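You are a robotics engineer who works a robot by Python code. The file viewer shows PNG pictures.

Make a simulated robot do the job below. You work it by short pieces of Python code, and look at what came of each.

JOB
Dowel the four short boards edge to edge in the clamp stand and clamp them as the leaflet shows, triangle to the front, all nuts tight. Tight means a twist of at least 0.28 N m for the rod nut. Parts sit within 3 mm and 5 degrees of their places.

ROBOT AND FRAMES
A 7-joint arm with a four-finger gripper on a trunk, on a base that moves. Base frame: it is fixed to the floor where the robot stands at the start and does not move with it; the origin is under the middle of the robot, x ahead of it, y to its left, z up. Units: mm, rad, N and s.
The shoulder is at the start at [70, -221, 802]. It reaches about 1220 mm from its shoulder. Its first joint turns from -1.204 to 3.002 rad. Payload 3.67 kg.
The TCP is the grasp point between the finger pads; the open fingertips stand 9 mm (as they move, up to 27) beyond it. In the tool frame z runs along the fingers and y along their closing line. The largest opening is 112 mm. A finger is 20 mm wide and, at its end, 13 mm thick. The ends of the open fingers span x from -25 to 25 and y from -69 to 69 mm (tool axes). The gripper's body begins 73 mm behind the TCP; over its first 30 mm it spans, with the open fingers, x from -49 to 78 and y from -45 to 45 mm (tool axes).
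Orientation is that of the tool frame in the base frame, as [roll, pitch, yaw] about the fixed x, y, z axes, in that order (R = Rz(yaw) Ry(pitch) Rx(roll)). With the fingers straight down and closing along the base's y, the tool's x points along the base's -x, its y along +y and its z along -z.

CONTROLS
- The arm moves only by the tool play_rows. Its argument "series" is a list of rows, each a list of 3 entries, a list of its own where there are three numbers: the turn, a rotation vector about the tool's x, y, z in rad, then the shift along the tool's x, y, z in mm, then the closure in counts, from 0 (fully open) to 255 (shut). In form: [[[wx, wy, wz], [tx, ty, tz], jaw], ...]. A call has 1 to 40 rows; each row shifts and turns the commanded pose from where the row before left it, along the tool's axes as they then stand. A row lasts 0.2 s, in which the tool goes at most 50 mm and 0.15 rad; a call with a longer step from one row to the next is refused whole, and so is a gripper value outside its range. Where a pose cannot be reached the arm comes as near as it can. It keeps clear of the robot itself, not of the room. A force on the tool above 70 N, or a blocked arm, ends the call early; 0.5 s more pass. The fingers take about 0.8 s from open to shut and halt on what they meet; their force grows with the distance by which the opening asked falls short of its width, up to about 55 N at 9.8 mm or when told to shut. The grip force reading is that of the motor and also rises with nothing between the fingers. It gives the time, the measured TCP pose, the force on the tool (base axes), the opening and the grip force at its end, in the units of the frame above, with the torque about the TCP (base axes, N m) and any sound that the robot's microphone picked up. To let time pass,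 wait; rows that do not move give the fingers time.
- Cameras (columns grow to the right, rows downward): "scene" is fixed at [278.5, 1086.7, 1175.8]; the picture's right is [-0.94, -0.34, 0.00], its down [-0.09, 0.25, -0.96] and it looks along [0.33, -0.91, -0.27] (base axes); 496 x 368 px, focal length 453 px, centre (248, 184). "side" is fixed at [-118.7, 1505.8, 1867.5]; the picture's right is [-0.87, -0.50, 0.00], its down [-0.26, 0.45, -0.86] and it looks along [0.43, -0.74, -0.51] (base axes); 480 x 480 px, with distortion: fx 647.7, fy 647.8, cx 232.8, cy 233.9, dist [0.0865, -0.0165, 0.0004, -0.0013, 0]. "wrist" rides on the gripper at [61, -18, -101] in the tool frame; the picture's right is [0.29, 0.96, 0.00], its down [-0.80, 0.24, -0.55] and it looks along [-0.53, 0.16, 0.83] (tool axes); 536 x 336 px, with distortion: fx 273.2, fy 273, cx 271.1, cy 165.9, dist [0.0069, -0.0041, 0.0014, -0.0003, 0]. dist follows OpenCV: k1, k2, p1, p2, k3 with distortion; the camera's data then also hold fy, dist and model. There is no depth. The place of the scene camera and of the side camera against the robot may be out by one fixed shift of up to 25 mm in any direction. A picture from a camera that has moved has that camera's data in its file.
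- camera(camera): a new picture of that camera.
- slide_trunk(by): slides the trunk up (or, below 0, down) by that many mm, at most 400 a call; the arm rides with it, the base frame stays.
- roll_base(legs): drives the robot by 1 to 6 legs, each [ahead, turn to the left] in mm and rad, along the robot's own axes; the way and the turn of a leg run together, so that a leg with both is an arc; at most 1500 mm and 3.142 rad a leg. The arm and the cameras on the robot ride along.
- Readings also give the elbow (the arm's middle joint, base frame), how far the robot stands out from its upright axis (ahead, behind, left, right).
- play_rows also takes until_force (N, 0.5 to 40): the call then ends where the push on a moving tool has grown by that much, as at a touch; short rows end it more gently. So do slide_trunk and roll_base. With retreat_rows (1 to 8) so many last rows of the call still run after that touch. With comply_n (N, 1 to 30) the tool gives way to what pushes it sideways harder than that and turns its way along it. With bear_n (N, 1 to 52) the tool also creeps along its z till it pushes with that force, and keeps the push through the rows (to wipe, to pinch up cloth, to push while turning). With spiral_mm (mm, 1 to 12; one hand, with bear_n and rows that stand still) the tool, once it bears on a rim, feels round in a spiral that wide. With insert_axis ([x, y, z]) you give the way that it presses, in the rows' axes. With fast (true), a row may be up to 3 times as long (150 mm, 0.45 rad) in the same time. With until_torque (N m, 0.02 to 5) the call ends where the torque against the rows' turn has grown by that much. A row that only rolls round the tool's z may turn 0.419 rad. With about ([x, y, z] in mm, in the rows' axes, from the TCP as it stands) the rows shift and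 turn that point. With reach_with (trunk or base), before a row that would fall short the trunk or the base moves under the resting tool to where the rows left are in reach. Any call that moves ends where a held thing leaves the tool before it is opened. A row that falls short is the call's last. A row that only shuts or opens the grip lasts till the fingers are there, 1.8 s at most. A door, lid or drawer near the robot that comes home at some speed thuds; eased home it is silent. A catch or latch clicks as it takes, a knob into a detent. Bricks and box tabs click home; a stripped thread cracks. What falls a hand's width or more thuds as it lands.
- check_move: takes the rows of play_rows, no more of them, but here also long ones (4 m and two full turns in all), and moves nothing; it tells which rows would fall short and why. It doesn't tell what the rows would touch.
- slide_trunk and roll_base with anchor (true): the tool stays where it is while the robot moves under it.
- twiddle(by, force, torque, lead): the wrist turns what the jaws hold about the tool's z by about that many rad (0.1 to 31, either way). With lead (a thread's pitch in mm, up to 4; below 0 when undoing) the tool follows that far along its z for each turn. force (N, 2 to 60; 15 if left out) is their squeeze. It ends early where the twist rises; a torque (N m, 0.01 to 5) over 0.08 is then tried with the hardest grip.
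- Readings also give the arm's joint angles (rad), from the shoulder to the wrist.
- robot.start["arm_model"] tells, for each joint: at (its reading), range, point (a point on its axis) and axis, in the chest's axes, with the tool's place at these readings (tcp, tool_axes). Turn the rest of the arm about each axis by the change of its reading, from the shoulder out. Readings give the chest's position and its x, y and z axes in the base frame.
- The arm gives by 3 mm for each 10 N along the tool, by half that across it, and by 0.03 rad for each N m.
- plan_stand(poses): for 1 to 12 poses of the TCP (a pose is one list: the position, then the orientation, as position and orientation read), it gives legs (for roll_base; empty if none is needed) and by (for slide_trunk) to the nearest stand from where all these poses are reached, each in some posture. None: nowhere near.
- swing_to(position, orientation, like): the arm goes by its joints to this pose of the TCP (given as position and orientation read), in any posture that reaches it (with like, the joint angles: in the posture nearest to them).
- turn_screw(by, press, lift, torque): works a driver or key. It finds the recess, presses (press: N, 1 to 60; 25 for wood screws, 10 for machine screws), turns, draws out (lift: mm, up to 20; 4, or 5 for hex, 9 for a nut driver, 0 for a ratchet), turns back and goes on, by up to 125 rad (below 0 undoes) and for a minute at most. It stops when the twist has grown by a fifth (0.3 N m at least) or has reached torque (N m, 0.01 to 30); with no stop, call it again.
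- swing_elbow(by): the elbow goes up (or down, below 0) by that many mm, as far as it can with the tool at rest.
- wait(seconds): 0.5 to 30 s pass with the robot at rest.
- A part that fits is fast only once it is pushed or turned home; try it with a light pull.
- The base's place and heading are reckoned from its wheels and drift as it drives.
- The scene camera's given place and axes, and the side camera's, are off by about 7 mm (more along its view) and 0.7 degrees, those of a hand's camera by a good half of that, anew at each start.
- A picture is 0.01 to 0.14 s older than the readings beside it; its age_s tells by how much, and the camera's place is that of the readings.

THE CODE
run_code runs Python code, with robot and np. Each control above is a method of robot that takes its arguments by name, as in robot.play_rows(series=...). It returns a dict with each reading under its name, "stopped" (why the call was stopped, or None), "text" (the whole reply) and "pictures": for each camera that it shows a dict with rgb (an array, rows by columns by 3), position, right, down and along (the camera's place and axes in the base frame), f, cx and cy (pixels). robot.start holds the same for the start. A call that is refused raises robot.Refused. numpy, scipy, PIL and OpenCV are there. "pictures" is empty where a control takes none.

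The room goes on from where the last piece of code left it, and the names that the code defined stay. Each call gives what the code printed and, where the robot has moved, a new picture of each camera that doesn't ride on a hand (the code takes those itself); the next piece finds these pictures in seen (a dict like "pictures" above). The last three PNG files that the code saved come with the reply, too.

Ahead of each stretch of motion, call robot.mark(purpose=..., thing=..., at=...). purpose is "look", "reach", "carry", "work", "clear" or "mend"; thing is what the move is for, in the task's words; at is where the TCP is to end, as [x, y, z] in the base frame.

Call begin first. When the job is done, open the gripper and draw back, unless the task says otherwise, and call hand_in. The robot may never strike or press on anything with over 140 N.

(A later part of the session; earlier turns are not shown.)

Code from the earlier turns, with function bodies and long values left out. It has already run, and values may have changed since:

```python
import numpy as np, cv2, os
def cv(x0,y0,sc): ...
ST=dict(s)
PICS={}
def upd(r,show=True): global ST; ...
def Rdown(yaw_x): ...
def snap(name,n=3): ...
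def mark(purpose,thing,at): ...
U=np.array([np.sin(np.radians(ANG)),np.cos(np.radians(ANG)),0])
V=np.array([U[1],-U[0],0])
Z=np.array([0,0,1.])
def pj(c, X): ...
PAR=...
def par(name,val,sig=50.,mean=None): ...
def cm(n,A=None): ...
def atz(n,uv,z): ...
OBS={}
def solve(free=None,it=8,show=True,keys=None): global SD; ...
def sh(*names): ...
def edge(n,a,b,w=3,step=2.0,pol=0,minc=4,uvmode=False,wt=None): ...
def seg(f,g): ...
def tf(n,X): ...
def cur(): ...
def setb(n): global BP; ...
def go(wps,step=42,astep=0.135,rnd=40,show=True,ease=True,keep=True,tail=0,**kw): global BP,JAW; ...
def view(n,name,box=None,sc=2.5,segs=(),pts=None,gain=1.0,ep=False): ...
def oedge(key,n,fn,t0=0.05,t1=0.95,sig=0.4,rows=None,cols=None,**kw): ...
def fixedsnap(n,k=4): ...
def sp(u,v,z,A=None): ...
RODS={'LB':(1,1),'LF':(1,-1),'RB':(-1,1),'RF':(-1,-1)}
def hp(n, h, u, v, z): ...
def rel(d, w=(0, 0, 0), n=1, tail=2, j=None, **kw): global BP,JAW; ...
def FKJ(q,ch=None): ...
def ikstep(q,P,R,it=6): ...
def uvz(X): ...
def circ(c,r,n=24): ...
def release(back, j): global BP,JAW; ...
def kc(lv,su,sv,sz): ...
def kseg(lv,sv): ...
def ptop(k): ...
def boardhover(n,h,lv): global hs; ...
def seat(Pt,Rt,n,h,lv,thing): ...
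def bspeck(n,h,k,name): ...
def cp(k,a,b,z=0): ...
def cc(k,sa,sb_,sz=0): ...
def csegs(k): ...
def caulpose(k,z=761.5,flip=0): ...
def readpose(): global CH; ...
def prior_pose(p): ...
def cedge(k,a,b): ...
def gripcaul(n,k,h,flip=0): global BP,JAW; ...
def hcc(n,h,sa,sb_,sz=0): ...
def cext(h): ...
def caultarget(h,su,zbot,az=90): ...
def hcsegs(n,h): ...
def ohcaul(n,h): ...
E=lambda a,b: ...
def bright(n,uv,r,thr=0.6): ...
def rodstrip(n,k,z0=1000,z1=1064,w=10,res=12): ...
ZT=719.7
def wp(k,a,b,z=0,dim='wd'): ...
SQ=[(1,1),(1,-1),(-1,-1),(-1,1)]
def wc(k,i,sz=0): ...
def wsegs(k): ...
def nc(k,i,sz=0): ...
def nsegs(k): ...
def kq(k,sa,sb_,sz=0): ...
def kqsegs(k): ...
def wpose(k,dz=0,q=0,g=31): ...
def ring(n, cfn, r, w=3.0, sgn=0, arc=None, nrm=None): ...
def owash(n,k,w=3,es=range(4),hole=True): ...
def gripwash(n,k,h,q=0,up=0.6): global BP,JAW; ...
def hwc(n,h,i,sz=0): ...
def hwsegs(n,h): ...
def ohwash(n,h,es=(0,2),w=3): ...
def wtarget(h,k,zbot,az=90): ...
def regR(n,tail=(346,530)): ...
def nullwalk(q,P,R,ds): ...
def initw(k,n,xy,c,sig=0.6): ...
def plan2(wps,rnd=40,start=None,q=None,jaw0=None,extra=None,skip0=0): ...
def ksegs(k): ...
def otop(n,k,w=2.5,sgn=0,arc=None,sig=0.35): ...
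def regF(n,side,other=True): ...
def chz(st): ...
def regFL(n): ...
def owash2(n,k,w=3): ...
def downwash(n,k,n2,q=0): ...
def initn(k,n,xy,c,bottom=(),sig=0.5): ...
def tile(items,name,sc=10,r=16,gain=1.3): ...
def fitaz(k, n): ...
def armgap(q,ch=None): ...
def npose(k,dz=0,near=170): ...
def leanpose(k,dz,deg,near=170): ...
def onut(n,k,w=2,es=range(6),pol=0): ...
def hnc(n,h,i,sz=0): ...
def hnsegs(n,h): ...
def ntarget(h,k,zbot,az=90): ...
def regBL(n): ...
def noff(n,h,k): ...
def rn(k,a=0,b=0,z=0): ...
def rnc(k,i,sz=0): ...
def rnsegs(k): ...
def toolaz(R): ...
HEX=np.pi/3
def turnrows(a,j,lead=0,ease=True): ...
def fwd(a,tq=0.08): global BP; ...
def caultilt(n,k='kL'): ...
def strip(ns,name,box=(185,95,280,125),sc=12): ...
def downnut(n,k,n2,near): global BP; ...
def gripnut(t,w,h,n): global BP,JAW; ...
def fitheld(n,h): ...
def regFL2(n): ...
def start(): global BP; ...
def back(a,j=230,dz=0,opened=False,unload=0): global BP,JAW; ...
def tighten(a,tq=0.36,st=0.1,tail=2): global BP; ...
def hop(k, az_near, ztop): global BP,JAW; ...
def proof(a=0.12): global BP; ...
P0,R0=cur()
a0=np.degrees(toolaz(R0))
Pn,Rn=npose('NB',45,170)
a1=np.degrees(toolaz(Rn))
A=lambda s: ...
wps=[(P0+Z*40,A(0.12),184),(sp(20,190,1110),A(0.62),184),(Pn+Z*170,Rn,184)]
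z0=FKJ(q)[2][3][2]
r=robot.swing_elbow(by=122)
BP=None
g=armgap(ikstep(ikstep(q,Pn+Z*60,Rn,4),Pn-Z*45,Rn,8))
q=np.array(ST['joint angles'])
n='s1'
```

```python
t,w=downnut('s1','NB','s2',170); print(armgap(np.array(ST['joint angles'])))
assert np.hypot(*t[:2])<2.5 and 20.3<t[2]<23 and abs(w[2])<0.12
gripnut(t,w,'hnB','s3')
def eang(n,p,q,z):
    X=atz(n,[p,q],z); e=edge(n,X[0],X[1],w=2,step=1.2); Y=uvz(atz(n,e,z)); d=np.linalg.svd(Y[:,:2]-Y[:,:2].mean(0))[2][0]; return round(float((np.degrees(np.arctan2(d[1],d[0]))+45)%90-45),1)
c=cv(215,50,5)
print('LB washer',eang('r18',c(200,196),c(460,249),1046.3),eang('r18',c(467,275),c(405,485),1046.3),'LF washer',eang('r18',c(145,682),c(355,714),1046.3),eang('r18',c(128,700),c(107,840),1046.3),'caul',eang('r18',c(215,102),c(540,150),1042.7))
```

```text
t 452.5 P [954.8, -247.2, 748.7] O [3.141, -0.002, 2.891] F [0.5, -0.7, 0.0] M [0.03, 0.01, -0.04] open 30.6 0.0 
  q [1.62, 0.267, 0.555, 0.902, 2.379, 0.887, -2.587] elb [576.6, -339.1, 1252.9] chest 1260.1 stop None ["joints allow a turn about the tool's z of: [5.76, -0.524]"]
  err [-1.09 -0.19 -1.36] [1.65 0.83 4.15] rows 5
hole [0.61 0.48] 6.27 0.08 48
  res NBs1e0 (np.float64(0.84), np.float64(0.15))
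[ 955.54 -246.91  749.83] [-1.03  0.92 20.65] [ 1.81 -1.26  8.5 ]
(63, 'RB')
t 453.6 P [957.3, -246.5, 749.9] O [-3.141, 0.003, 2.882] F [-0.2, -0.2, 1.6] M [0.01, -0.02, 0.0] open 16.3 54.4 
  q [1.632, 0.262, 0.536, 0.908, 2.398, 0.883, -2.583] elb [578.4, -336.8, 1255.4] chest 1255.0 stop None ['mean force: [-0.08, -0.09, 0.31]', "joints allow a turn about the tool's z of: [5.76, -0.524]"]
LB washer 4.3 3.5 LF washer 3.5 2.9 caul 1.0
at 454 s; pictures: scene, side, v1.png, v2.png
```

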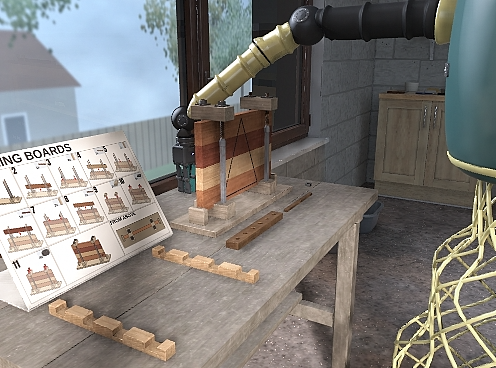

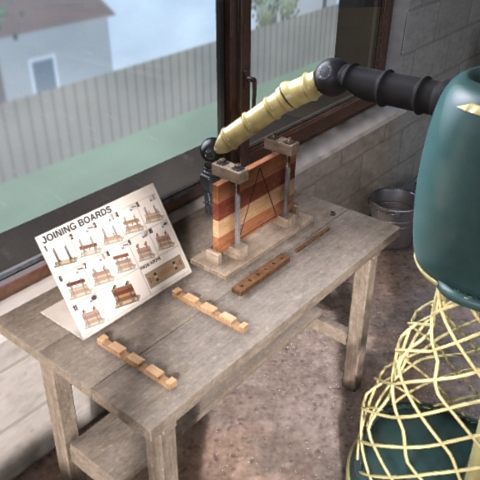

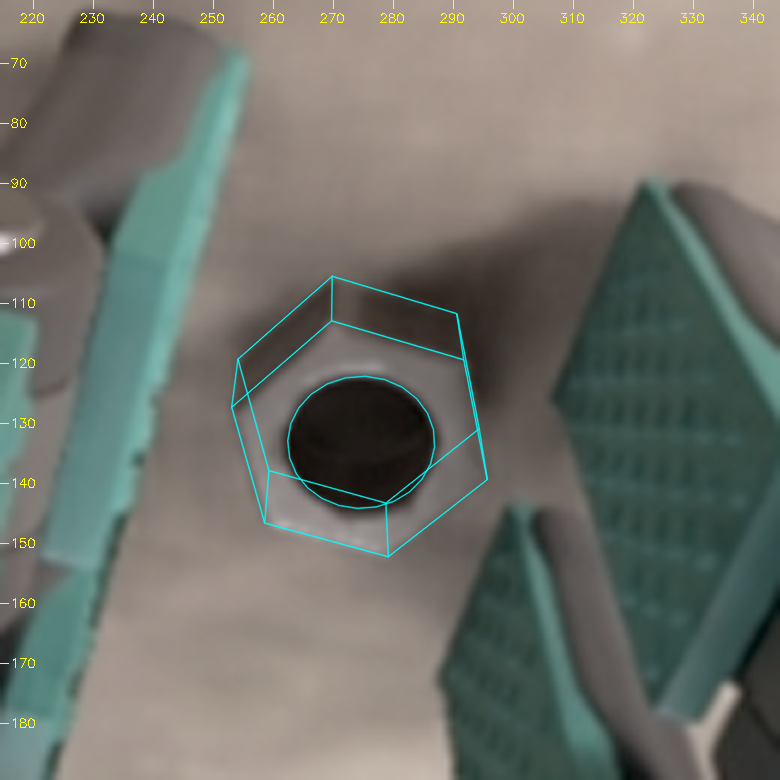

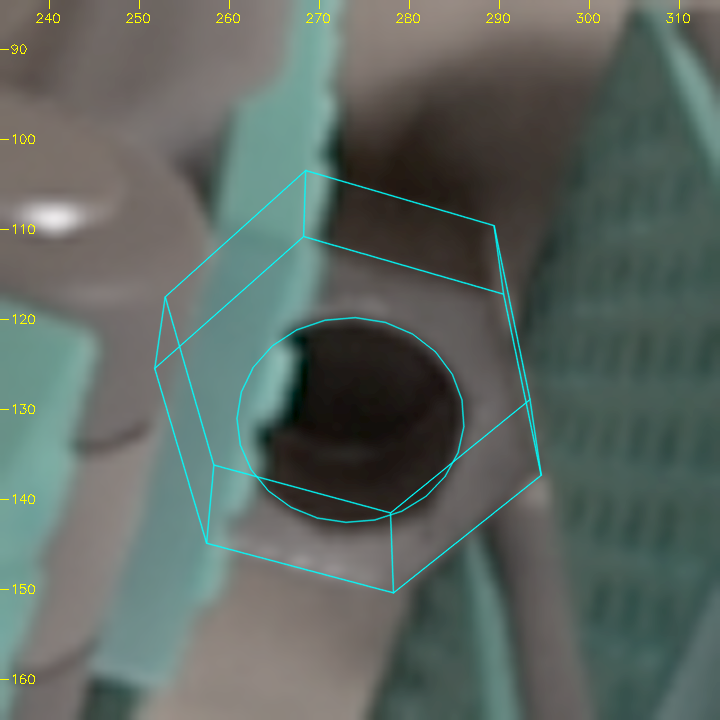

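```python
def regany(n,pieces):
    for j,(fn,kw) in enumerate(pieces): oedge('%sg%d'%(n,j),n,fn,0.002,0.998,w=3,**kw)
    solve(free=['p_'+n],show=1.0)
def vis(n): view(n,'v1.png',gain=1.4,segs=[kseg(3,1)(PAR),kseg(3,-1)(PAR)])
regany('r18',[(kseg(3,1),dict(cols=(385,530))),(kseg(3,-1),dict(cols=(395,490))),(kseg(3,1),dict(cols=(165,176))),(seg(kc(3,1,1,0),kc(3,1,-1,0)),{})]); otop('r18','LB',w=1.5,sgn=-1); otop('r18','LF',w=1.5,sgn=-1,sig=0.6); solve(free=['p_r18'],show=1.0); sh('p_r18')
# washer on a rod: [du, dv, top z, turn]
def ww(k,i,sz=0):
    sa,sb_=SQ[i%4]
    def f(A):
        c=A['s'+k]; a=c[3]*1e-3; e=np.cos(a)*U+np.sin(a)*V; g=-np.sin(a)*U+np.cos(a)*V; T=A['t'+k]
        return np.array([T[0],T[1],c[2]-3.2*sz])+c[0]*U+c[1]*V+15*(sa*e+sb_*g)
    return f
def wwsegs(k): return [(ww(k,i)(PAR),ww(k,i+1)(PAR)) for i in range(4)]
for k in RODS: par('s'+k,[0,0,1046.3,55 if k[0]=='L' else 0],[.6,.6,.6,100])
view('r18','v1.png',box=(215,50,345,245),sc=5,gain=1.5,segs=wwsegs('LB')+wwsegs('LF'))
c=cv(215,50,5)
print('LB washer',eang('r18',c(200,196),c(460,249),1046.3),eang('r18',c(467,275),c(405,485),1046.3),eang('r18',c(178,215),c(140,440),1046.3),'LF washer',eang('r18',c(145,682),c(355,714),1046.3),eang('r18',c(128,700),c(107,840),1046.3),eang('r18',c(362,725),c(325,868),1046.3),'caul',eang('r18',c(215,102),c(540,150),1042.7),eang('r18',c(120,465),c(52,740),1042.7))
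vis('r15'); 
view('r15','v2.png',box=(225,30,450,170),sc=5,gain=1.6,segs=wwsegs('LB')+wwsegs('LF'))
```

```text
LB [-1.09 -1.58] 5.01 0.11 43
LF [-0.4 -1.6] 4.8 0.1 47
p_r18 [ 0.81 -1.56  0.31  0.01 -1.19  0.84] +- [0.21 0.15 0.36 1.14 1.22 0.88]
LB washer 4.2 3.4 3.5 LF washer 3.4 2.8 3.3 caul 0.9 8.6
at 454 s; pictures: v1.png, v2.png
```

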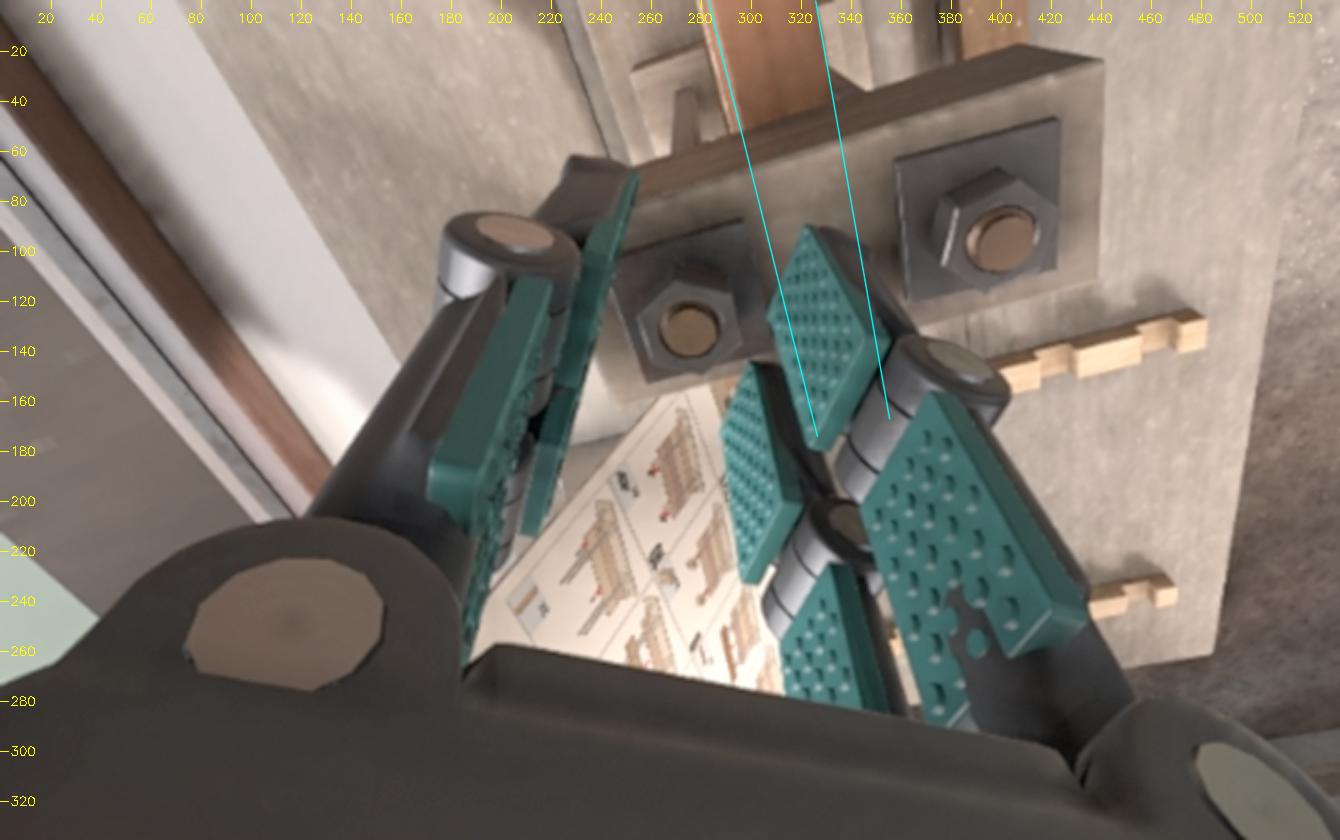

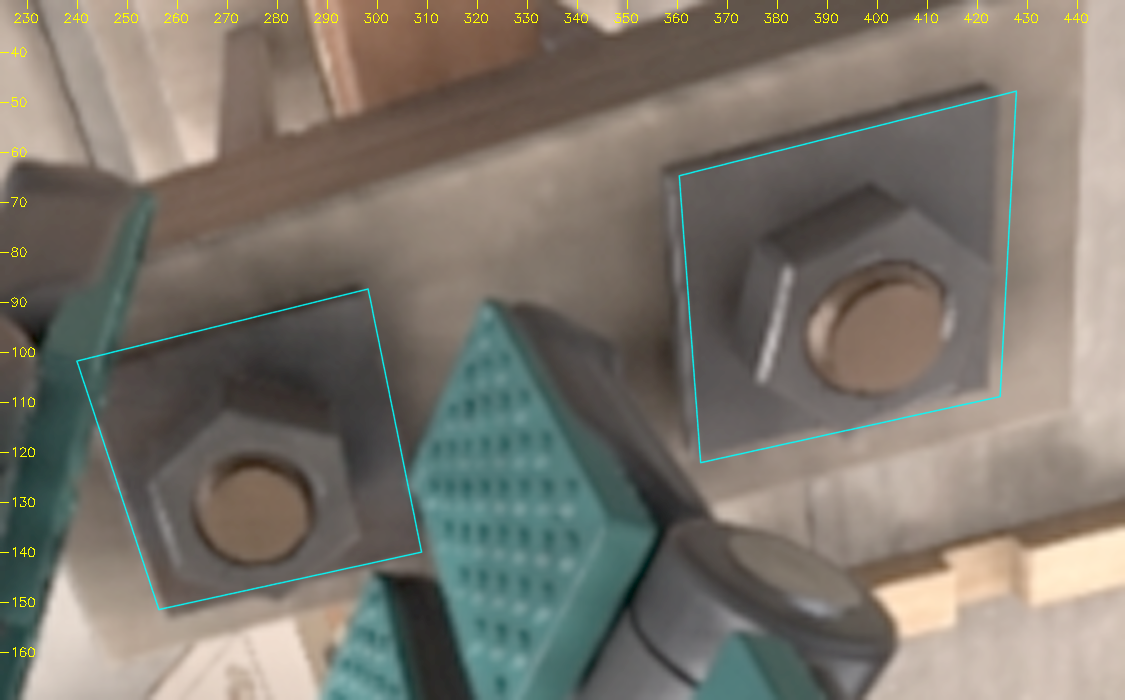

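```python
PAR['hnB'][:3]=[-0.15,0,20.5]
CH=chz(ST); P0,R0=cur(); Pt,Rt=ntarget('hnB','RB',1070)
wps=[(P0+Z*210,R0),(sp(-95,150,1130),Rt),(Pt+Z*38,Rt),(Pt,Rt)]
plan2(wps,rnd=45)
mark('carry','nut',ntarget('hnB','RB',1056)[0])
go(wps,rnd=45,tail=1)
snap('s4'); n='s4'
def regBR(n):
    c=lambda f:pj(cm(n),f(PAR))[0][0]
    oedge(n+'e1',n,kseg(3,1),0.002,0.998,cols=(c(kc(3,-1,1,0))+4,242),w=4); oedge(n+'e1b',n,kseg(3,1),0.02,0.98,cols=(340,530),w=4)
    oedge(n+'e2b',n,kseg(3,-1),0.02,0.98,cols=(356,530),w=4); oedge(n+'e2',n,kseg(3,-1),0.02,0.98,cols=(224,250),w=4)
    oedge(n+'e3',n,seg(kc(3,-1,1,0),kc(3,-1,-1,0)),0.1,0.9,w=4)
regBR(n); solve(free=['p_s4']); sh('p_s4'); W,d=noff(n,'hnB','RB')
view(n,'v1.png',segs=hnsegs(n,'hnB')+ksegs('kR')+wwsegs('RB')+wwsegs('RF'),ep=True)
view(n,'v2.png',box=(245,75,320,160),sc=10,gain=1.6,segs=circ(hp(n,'hnB',0,0,0)(PAR),6.25)+circ(PAR['tRB'],5))
```

```text
clear {'table': (17.8, 0), 'caulR': (30.0, 36), 'RB': (15.5, 36), 'RF': (33.8, 36)} of 37
arm (74, 'RB') margins [0.49 0.67 2.03 0.72 0.45 0.91 0.43] end [ 2.44  0.55  0.39  1.79  2.29  0.96 -2.4 ] elbow [ 385. -483. 1577.]
every row is in reach
t 457.4 P [744.0, -290.9, 1100.3] O [-3.14, 0.0, 2.961] F [0.0, 0.3, -0.6] M [0.03, 0.02, 0.03] open 16.3 54.3 
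  q [2.442, 0.548, 0.386, 1.799, 2.286, 0.949, -2.402] elb [384.1, -483.2, 1581.4] chest 1258.9 stop None ["joints allow a turn about the tool's z of: [5.76, -0.698]"]
  err [-0.67 -0.62  0.55] [-2.1  -0.64  0.99] rows 17
p_s4 [-0.31 -0.82  0.77 -0.46  0.2   0.37] +- [0.15 0.23 0.53 1.26 1.27 0.75]
s4 nut bottom [-132.09   29.73 1071.13] to rod (u,v) 1.81 0.5
at 457 s; pictures: scene, side, v1.png, v2.png
```

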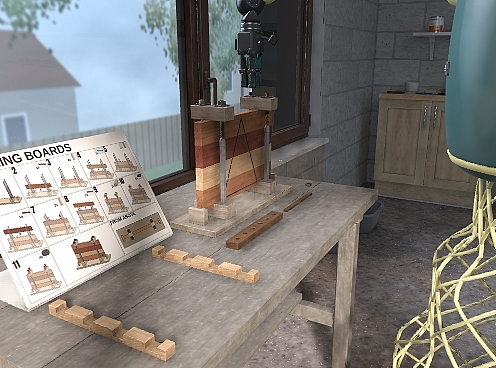

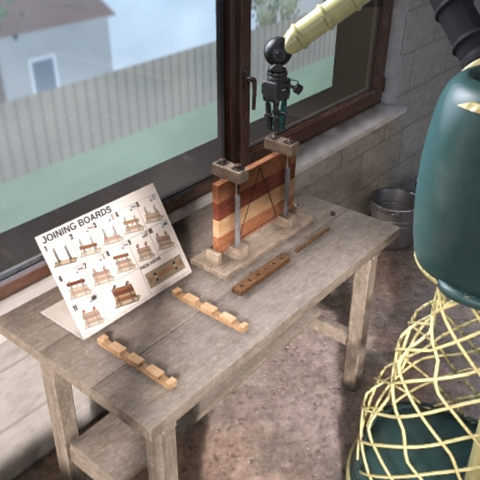

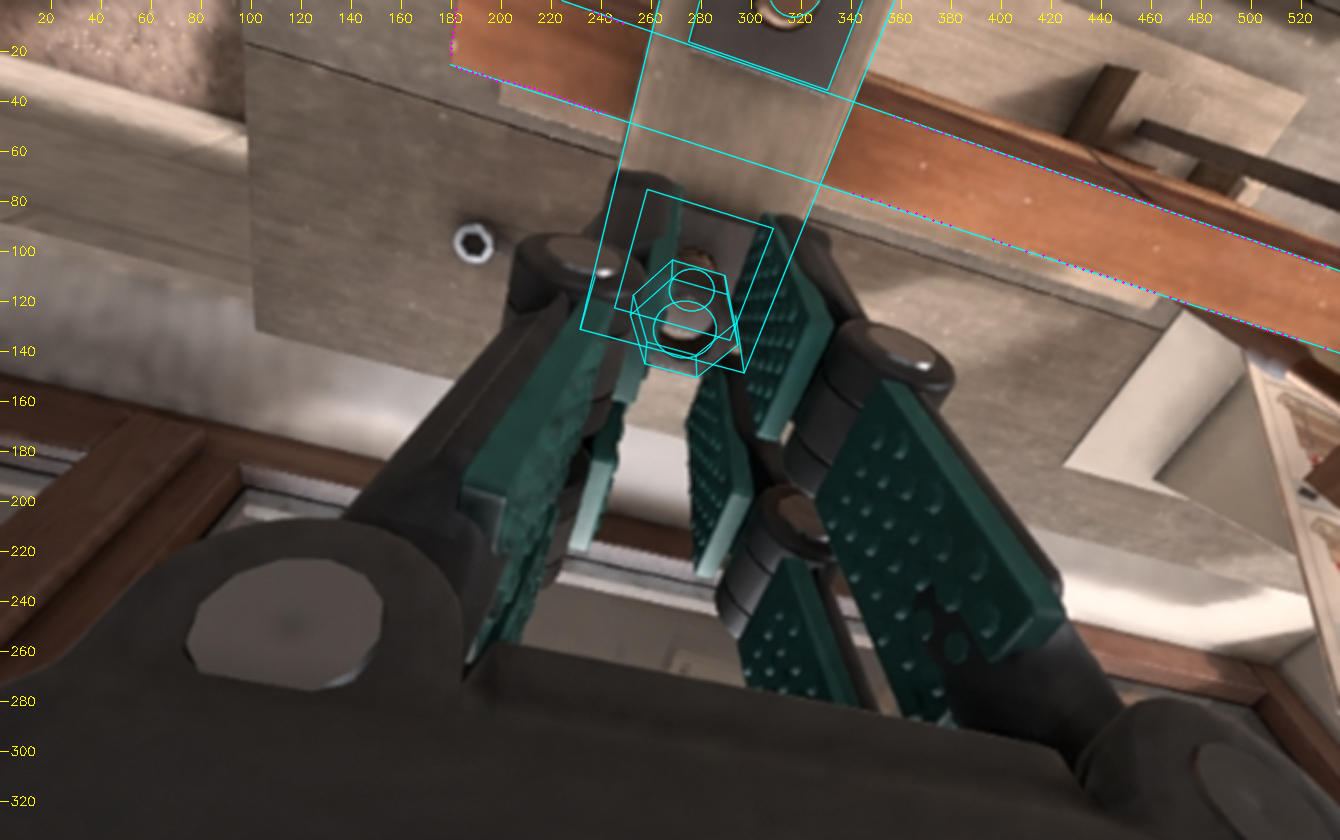

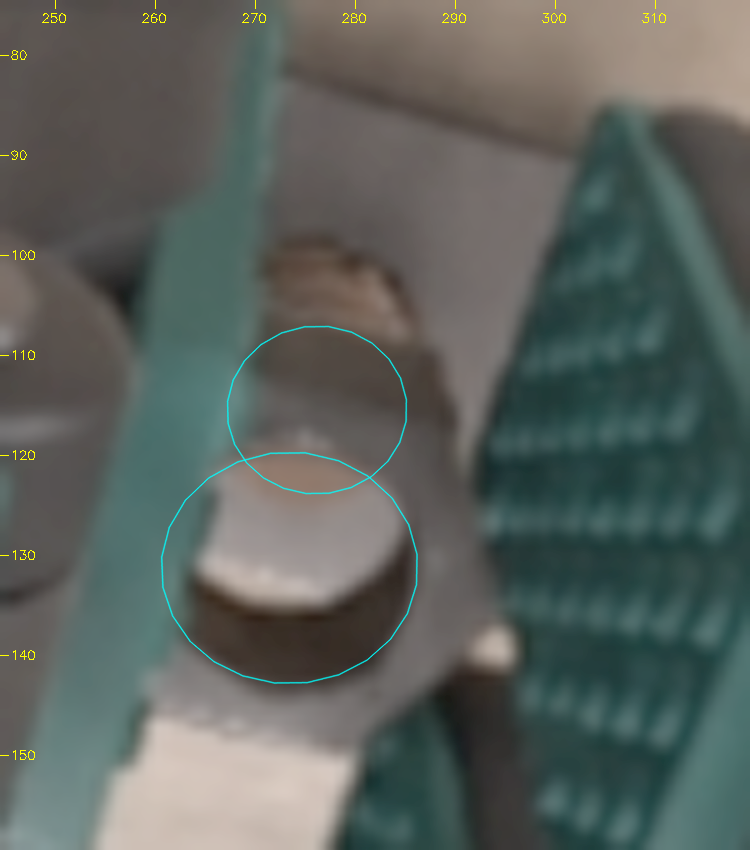

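```python
n='s4'; otop(n,'RB',sgn=1,arc=(-55,30),w=2,sig=0.4); solve(free=['p_s4','tRB']); W,d=noff(n,'hnB','RB')
setb(n); P,R=cur()
r=go([(P+0.55*d-Z*3,R),(P+0.55*d-Z*(W[2]-1060.6),R)],step=4,rnd=0,ease=False,until_force=4,tail=1)
snap('s5'); n='s5'; regBR(n); solve(free=['p_s5']); otop(n,'RB',sgn=1,arc=(-70,50),w=2,sig=0.4); solve(free=['p_s5']); W,d=noff(n,'hnB','RB')
view(n,'v2.png',box=(245,75,320,160),sc=9,gain=1.6,segs=circ(hp(n,'hnB',0,0,0)(PAR),6.25)+circ(PAR['tRB'],5))
if np.linalg.norm(d)<1.1:
    mark('work','nut',ntarget('hnB','RB',1047)[0])
    r=rel(0.25*d-Z*7.5,n=6,tail=1,until_force=4)
    snap('s6'); n='s6'; regBR(n); solve(free=['p_s6']); W,d=noff(n,'hnB','RB')
    view(n,'v1.png',box=(245,75,320,160),sc=9,gain=1.6,segs=circ(hp(n,'hnB',0,0,0)(PAR),6.25)+circ(PAR['tRB'],5))
```

```text
RB [-1.24  2.78] 4.15 0.05 32
  res s4e1 (np.float64(0.63), np.float64(0.54))
  res tRBs4 [ 1. -2.]
s4 nut bottom [-132.06   29.66 1070.81] to rod (u,v) 1.79 0.95
t 458.5 P [744.7, -289.2, 1088.8] O [-3.141, 0.002, 2.963] F [0.7, -0.5, -0.6] M [0.01, 0.01, -0.01] open 16.3 54.5 
  q [2.424, 0.546, 0.387, 1.798, 2.278, 0.935, -2.395] elb [390.3, -476.7, 1576.6] chest 1258.9 stop None ["joints allow a turn about the tool's z of: [5.76, -0.698]"]
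  err [ 0.46  1.59 -1.52] [ 2.04 -0.38  0.47] rows 4
RB [-0.97  1.58] 4.37 0.04 36
  res tRBs5 [ 0.9 -1.3]
s5 nut bottom [-130.48   31.66 1060.01] to rod (u,v) 0.21 -1.05
t 459.9 P [744.2, -290.1, 1084.6] O [-3.14, 0.0, 2.963] F [-1.4, 1.3, 1.2] M [-0.03, 0.0, 0.01] open 16.3 54.4 
  q [2.421, 0.546, 0.386, 1.801, 2.272, 0.93, -2.391] elb [394.7, -482.3, 1573.1] chest 1258.9 stop stopped in row 4: the force on the tool changed by as much as was asked; the commanded pose now lies on the row's line, as far along as the tool got ["joints allow a turn about the tool's z of: [5.76, -0.698]", "stopped in row 4: the force on the tool changed by as much as was asked; the commanded pose now lies on the row's line, as far along as the tool got"]
s6 nut bottom [-130.6    30.75 1055.97] to rod (u,v) 0.33 -0.13
at 460 s; pictures: scene, side, v2.png, v1.png
```

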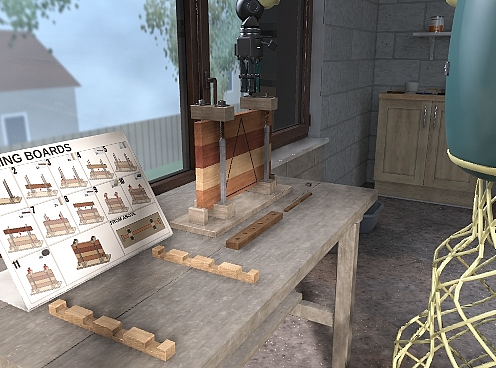

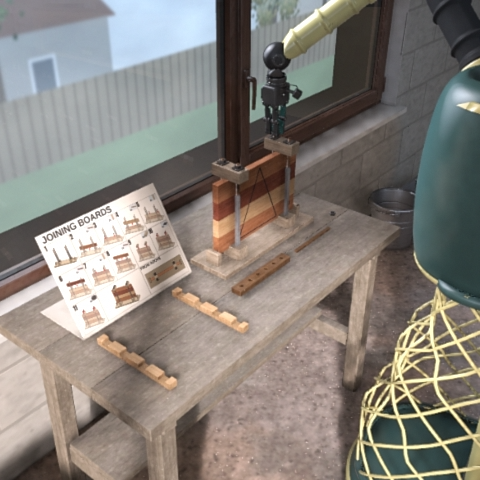

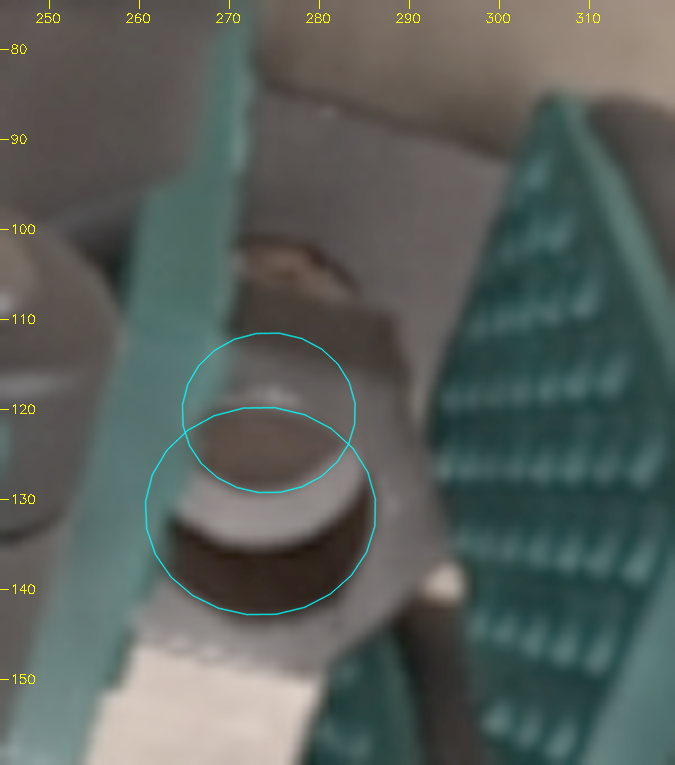

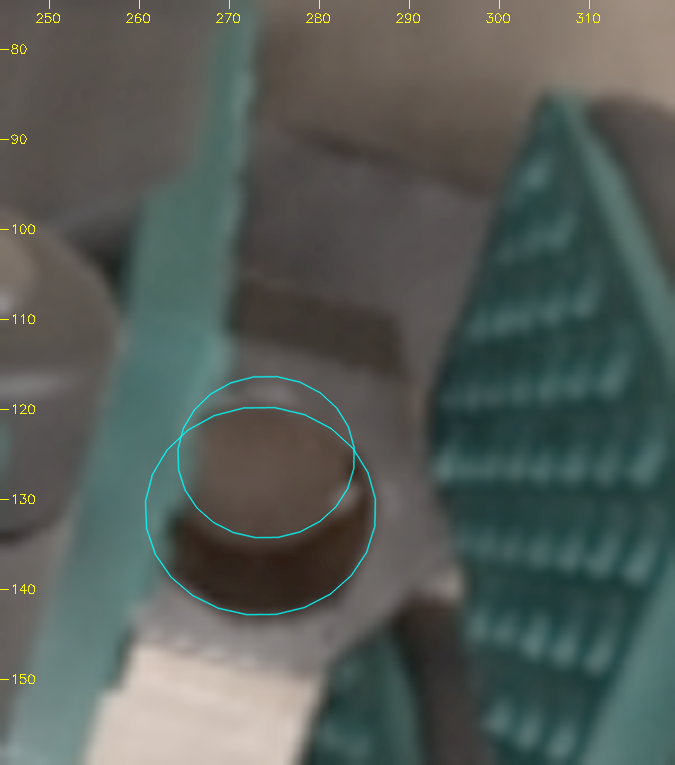

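```python
r=robot.play_rows(series=[[[0,0,0.41],[0,0,0],255]]*13,bear_n=4,until_torque=0.15); upd(r); BP=None; snap('s7'); tot=5.33
assert not r['stopped']
for i in range(4):
    back(5*HEX,dz=-1.0 if i==0 else 0,unload=1.6 if i==0 else 0)
    assert 15<ST['opening']<17.5
    snap('s8%d'%i)
    r,t=fwd(5*HEX,0.1); tot+=t
    if r['stopped']: break
print(tot); snap('s9'); fixedsnap('s9')
tile([(n,tf(n,[0,0,21.6])(PAR),circ(tf(n,[-.15,0,21.6])(PAR),6.25)) for n in('s80','s81','s82','s83','s9') if n in PICS],'v1.png',r=19,sc=7,gain=1.9)
strip(['Sr16','Ss9'],'v2.png',box=(185,92,280,124),sc=11)
view('s9','v3.png',gain=1.4,segs=wwsegs('RF'))
```

```text
t 464.3 P [744.0, -288.6, 1083.5] O [-3.139, -0.001, -2.369] F [-2.4, 0.8, 3.6] M [-0.03, 0.02, 0.01] open 16.3 54.4 
  q [2.498, 0.187, 0.031, 1.799, 2.882, 0.712, 2.48] elb [408.0, -315.7, 1649.1] chest 1259.1 stop None ["joints allow a turn about the tool's z of: [0.524, -6.109]"]
back t 468.4 open 16.3 24.9 F [-2.2, 0.5, -1.0] M [0.02, 0.08, -0.02] z 1084.9 q7 -2.096 None
fwd t 471.4 turned 5.24 open 16.3 F [-3.7, 0.8, -0.6] M [0.12, 0.11, 0.03] z 1082.6 q [2.496, 0.216, 0.056, 1.798, 2.826, 0.724, 2.525] None None
back t 475.4 open 16.3 23.0 F [-0.6, -0.2, 1.7] M [0.0, 0.03, -0.03] z 1082.4 q7 -2.091 None
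fwd t 478.4 turned 5.24 open 16.3 F [-1.2, 1.7, -0.1] M [0.02, -0.04, 0.01] z 1080.9 q [2.492, 0.239, 0.075, 1.801, 2.78, 0.724, 2.562] None None
back t 482.4 open 16.3 22.5 F [-1.2, 0.7, 0.7] M [0.0, 0.02, 0.01] z 1081.3 q7 -2.096 None
fwd t 485.5 turned 5.248 open 16.3 F [-5.2, 1.2, 0.3] M [0.1, 0.09, 0.01] z 1081.8 q [2.491, 0.246, 0.082, 1.799, 2.773, 0.726, 2.573] None None
back t 490.3 open 16.3 22.9 F [-4.3, 2.0, -0.5] M [0.01, 0.08, 0.01] z 1082.2 q7 -2.091 None
fwd t 493.4 turned 5.248 open 16.3 F [-2.2, 2.4, -0.1] M [0.03, 0.08, 0.02] z 1079.0 q [2.487, 0.267, 0.101, 1.801, 2.726, 0.731, 2.611] None None
26.305999999999997
at 493 s; pictures: scene, side, v1.png, v2.png, v3.png
```

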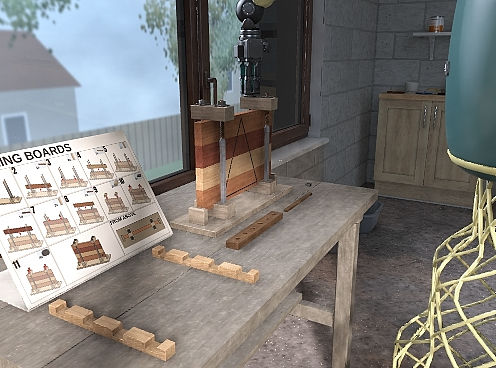

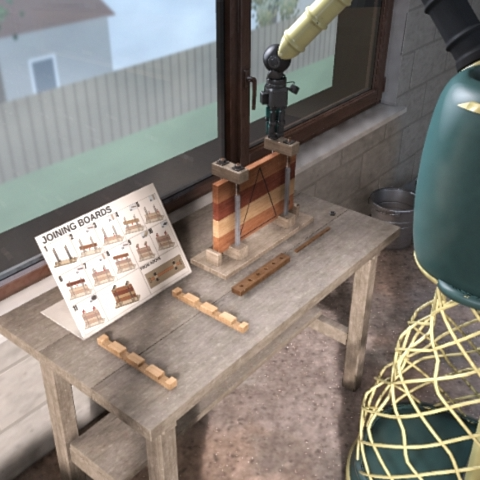

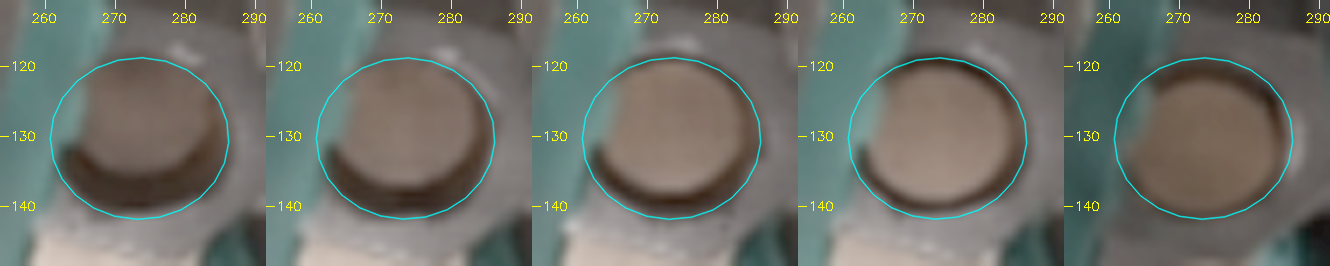

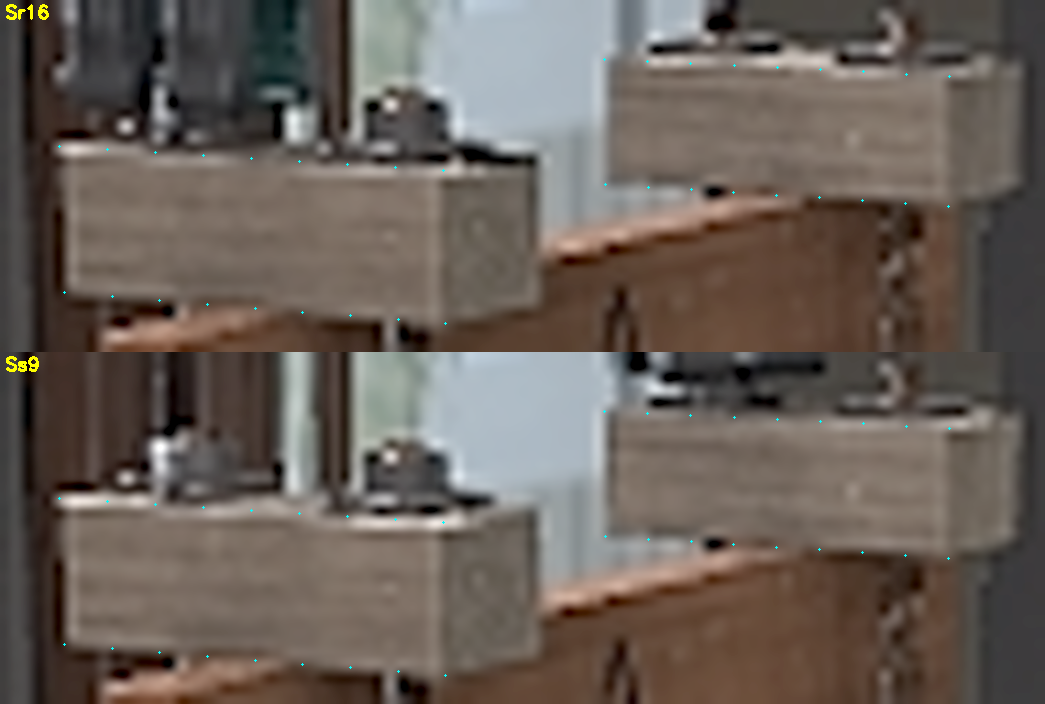

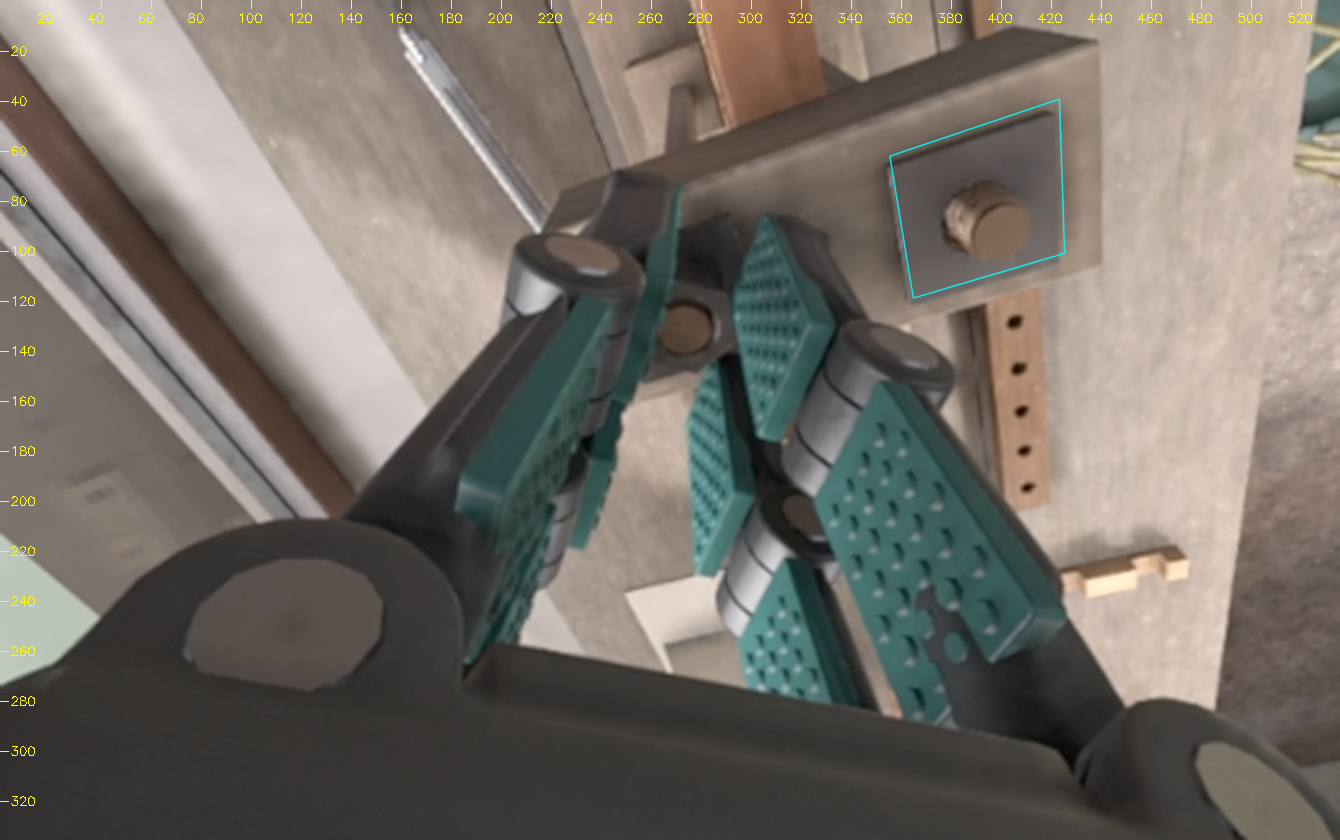

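```python
CH=chz(ST); P0,R0=cur(); a0=np.degrees(toolaz(R0)); par('rRB',[1057.6,(toolaz(R0)+np.pi/6)*1e3],[1,100])
Pn=np.array([582.2,-457.5,795.8]); a1=20; A=lambda s:Rdown(a0+(a1-a0)*s); print(a0)
wps=[(P0+Z*42,A(0.1),184),(sp(-300,-85,1100),A(0.5),184),(Pn+Z*30,A(0.97),184),(Pn,A(1),184)]
q=plan2(wps,rnd=70,jaw0=184,skip0=3)
mark('clear','nut',P0+Z*42)
r=robot.play_rows(series=release(0,184)); upd(r,False); JAW=184; BP=None
snap('s10')
mark('reach','nut',Pn-Z*45)
go(wps,rnd=70,astep=0.145,tail=1); CH=chz(ST)
snap('t1'); fixedsnap('t1'); n='t1'
view(n,'v1.png',segs=nsegs('ND'),gain=1.2)
view('s10','v2.png',box=(225,20,450,170),sc=5,gain=1.6,segs=rnsegs('RB'))
```

```text
-136.15831369428946
clear {'RB': (29.4, 0), 'RF': (33.6, 5)} of 44
arm (153, 'stack') margins [0.24 0.68 2.41 0.43 0.15 1.14 0.44] end [2.16 0.88 0.15 1.97 1.63 0.58 0.43] elbow [ 367. -620. 1417.]
every row is in reach
t 499.7 P [584.4, -461.3, 796.8] O [3.137, 0.002, 0.364] F [-0.8, 0.1, -0.1] M [0.01, 0.02, 0.01] open 31.2 0.1 
  q [2.147, 0.937, 0.204, 1.965, 1.593, 0.648, 0.415] elb [355.9, -634.3, 1402.1] chest 1259.4 stop None ["joints allow a turn about the tool's z of: [2.618, -3.316]"]
  err [ 2.36 -3.8   0.46] [-5.32  0.44 15.66] rows 23
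at 500 s; pictures: scene, side, v1.png, v2.png
```

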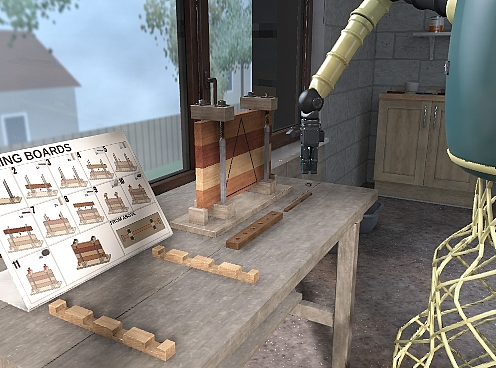

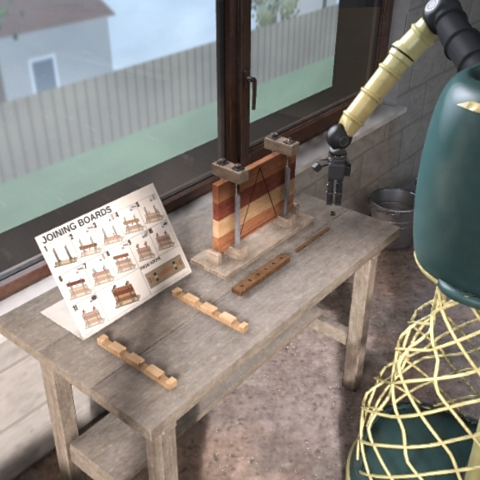

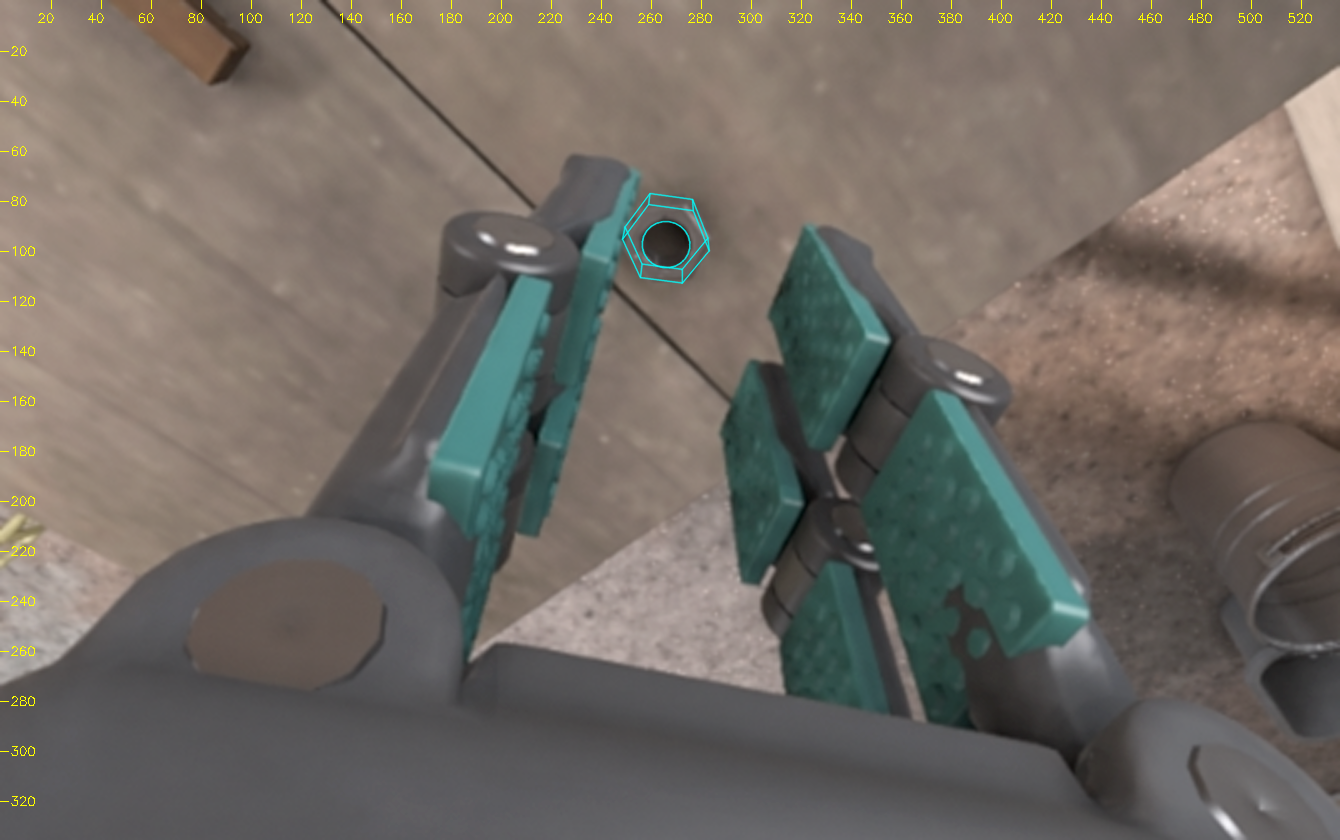

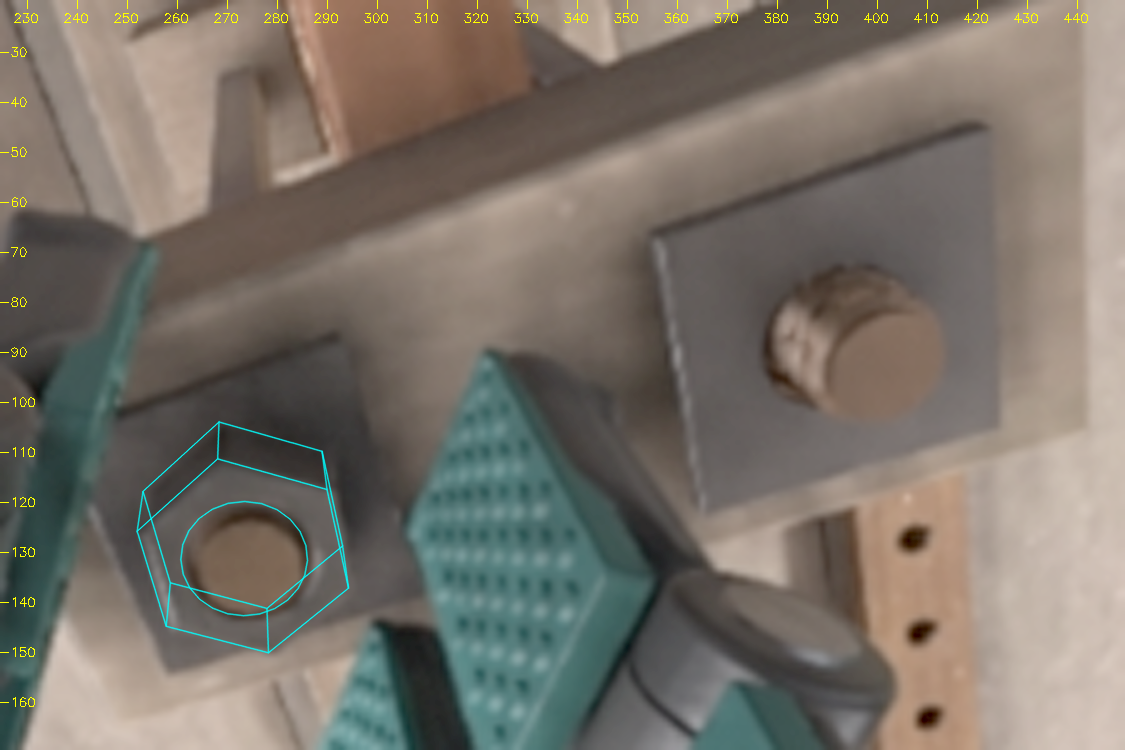

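```python
n='t1'; u,r_,s_,m_=ring(n,wp('ND',0,0,0,'nd'),6.2,3,sgn=1); PAR['ND'][:2]=atz(n,u,ZT+9.5)[:2]; print(fitaz('ND',n)); onut(n,'ND'); solve(free=['ND','p_t1']); sh('ND'); print(np.degrees(toolaz(npose('ND',0,30)[1])))
view(n,'v1.png',box=(236,66,296,126),sc=11,gain=1.6,segs=nsegs('ND'),ep=True); view(n,'v2.png',box=(236,66,296,126),sc=11,gain=1.6)
```

```text
13.750987083139757
hole [0.   0.01] 6.2 0.08 48
  res NDt1e0 (np.float64(0.99), np.float64(0.1))
  res NDt1e1 (np.float64(-0.92), np.float64(0.06))
  res NDt1e4 (np.float64(-0.86), np.float64(0.41))
ND [ 581.99 -457.34  229.14] +- [ 0.64  0.63 46.71]
43.128481630101305
at 500 s; pictures: v1.png, v2.png
```

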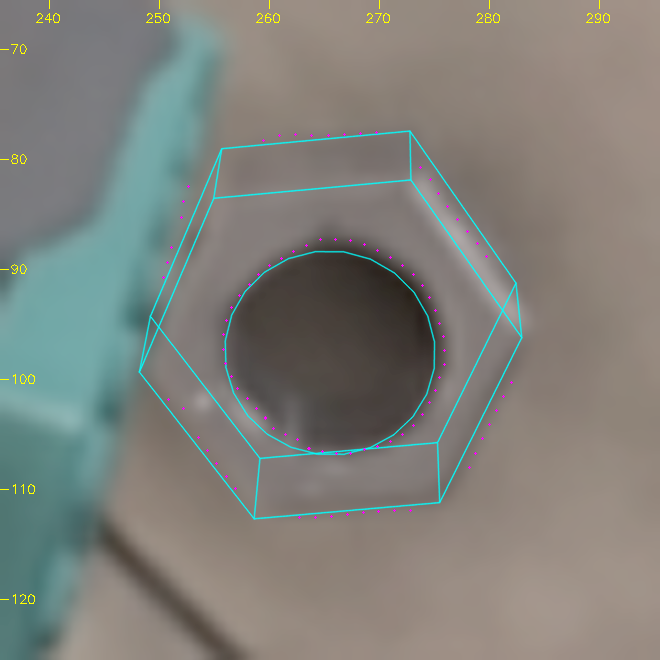

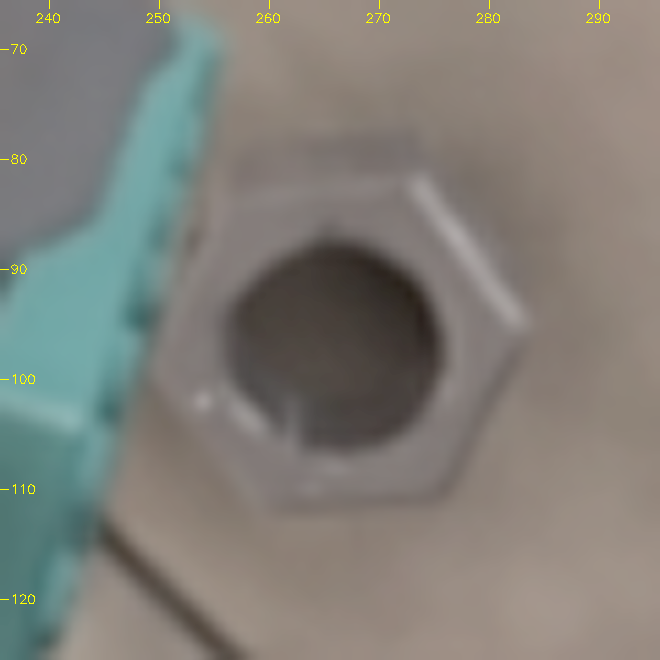

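```python
t,w=downnut('t1','ND','t2',40)
assert np.hypot(*t[:2])<3 and 20<t[2]<23.2 and abs(w[2])<0.12
gripnut(t,w,'hnD','t3')
CH=chz(ST); P0,R0=cur(); Pt,Rt=ntarget('hnD','RF',1070); a0=np.degrees(toolaz(R0)); a1=np.degrees(toolaz(Rt)); A=lambda s:Rdown(a0+(a1-a0)*s)
wps=[(P0+Z*110,A(0.25)),(sp(-250,-85,1125),A(0.8)),(Pt+Z*38,Rt),(Pt,Rt)]
q=plan2(wps,rnd=50)
```

```text
t 502.1 P [582.6, -457.0, 750.7] O [-3.136, -0.002, 0.755] F [-0.4, 0.7, 0.0] M [-0.03, 0.0, 0.02] open 31.2 0.0 
  q [2.033, 0.909, 0.237, 1.923, 1.552, 0.583, 0.07] elb [378.7, -626.4, 1373.6] chest 1259.4 stop None ["joints allow a turn about the tool's z of: [2.967, -2.967]"]
  err [0.97 1.2  0.1 ] [4.82 1.84 1.74] rows 5
hole [ 2.84 -0.45] 6.23 0.08 48
  res NDt1e0 (np.float64(1.24), np.float64(0.14))
  res NDt1e1 (np.float64(-0.8), np.float64(0.07))
  res NDt1e4 (np.float64(-0.98), np.float64(0.45))
  res NDt2h [-2.5  0.4]
no edge NDt2e3
[ 582.47 -455.84  751.71] [-1.29  1.49 22.52] [-5.2  -2.18 25.87]
t 503.1 P [582.4, -458.2, 750.9] O [-3.136, -0.003, 0.729] F [0.1, 1.3, 1.3] M [-0.02, 0.02, 0.02] open 16.2 54.8 
  q [2.035, 0.915, 0.236, 1.922, 1.555, 0.583, 0.086] elb [377.3, -628.9, 1375.2] chest 1259.4 stop None ['mean force: [-0.15, -0.08, 1.41]', "joints allow a turn about the tool's z of: [2.793, -2.967]"]
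clear {'table': (15.5, 0), 'caulR': (32.0, 40), 'RB': (34.9, 40), 'RF': (17.5, 40)} of 41
arm (153, 'stack') margins [0.34 1.17 1.94 0.42 0.81 0.82 0.82] end [ 2.39  0.77  0.61  1.95  2.01  1.11 -2.16] elbow [ 356. -569. 1521.]
every row is in reach
at 503 s; pictures: scene, side, v1.png, v2.png
```

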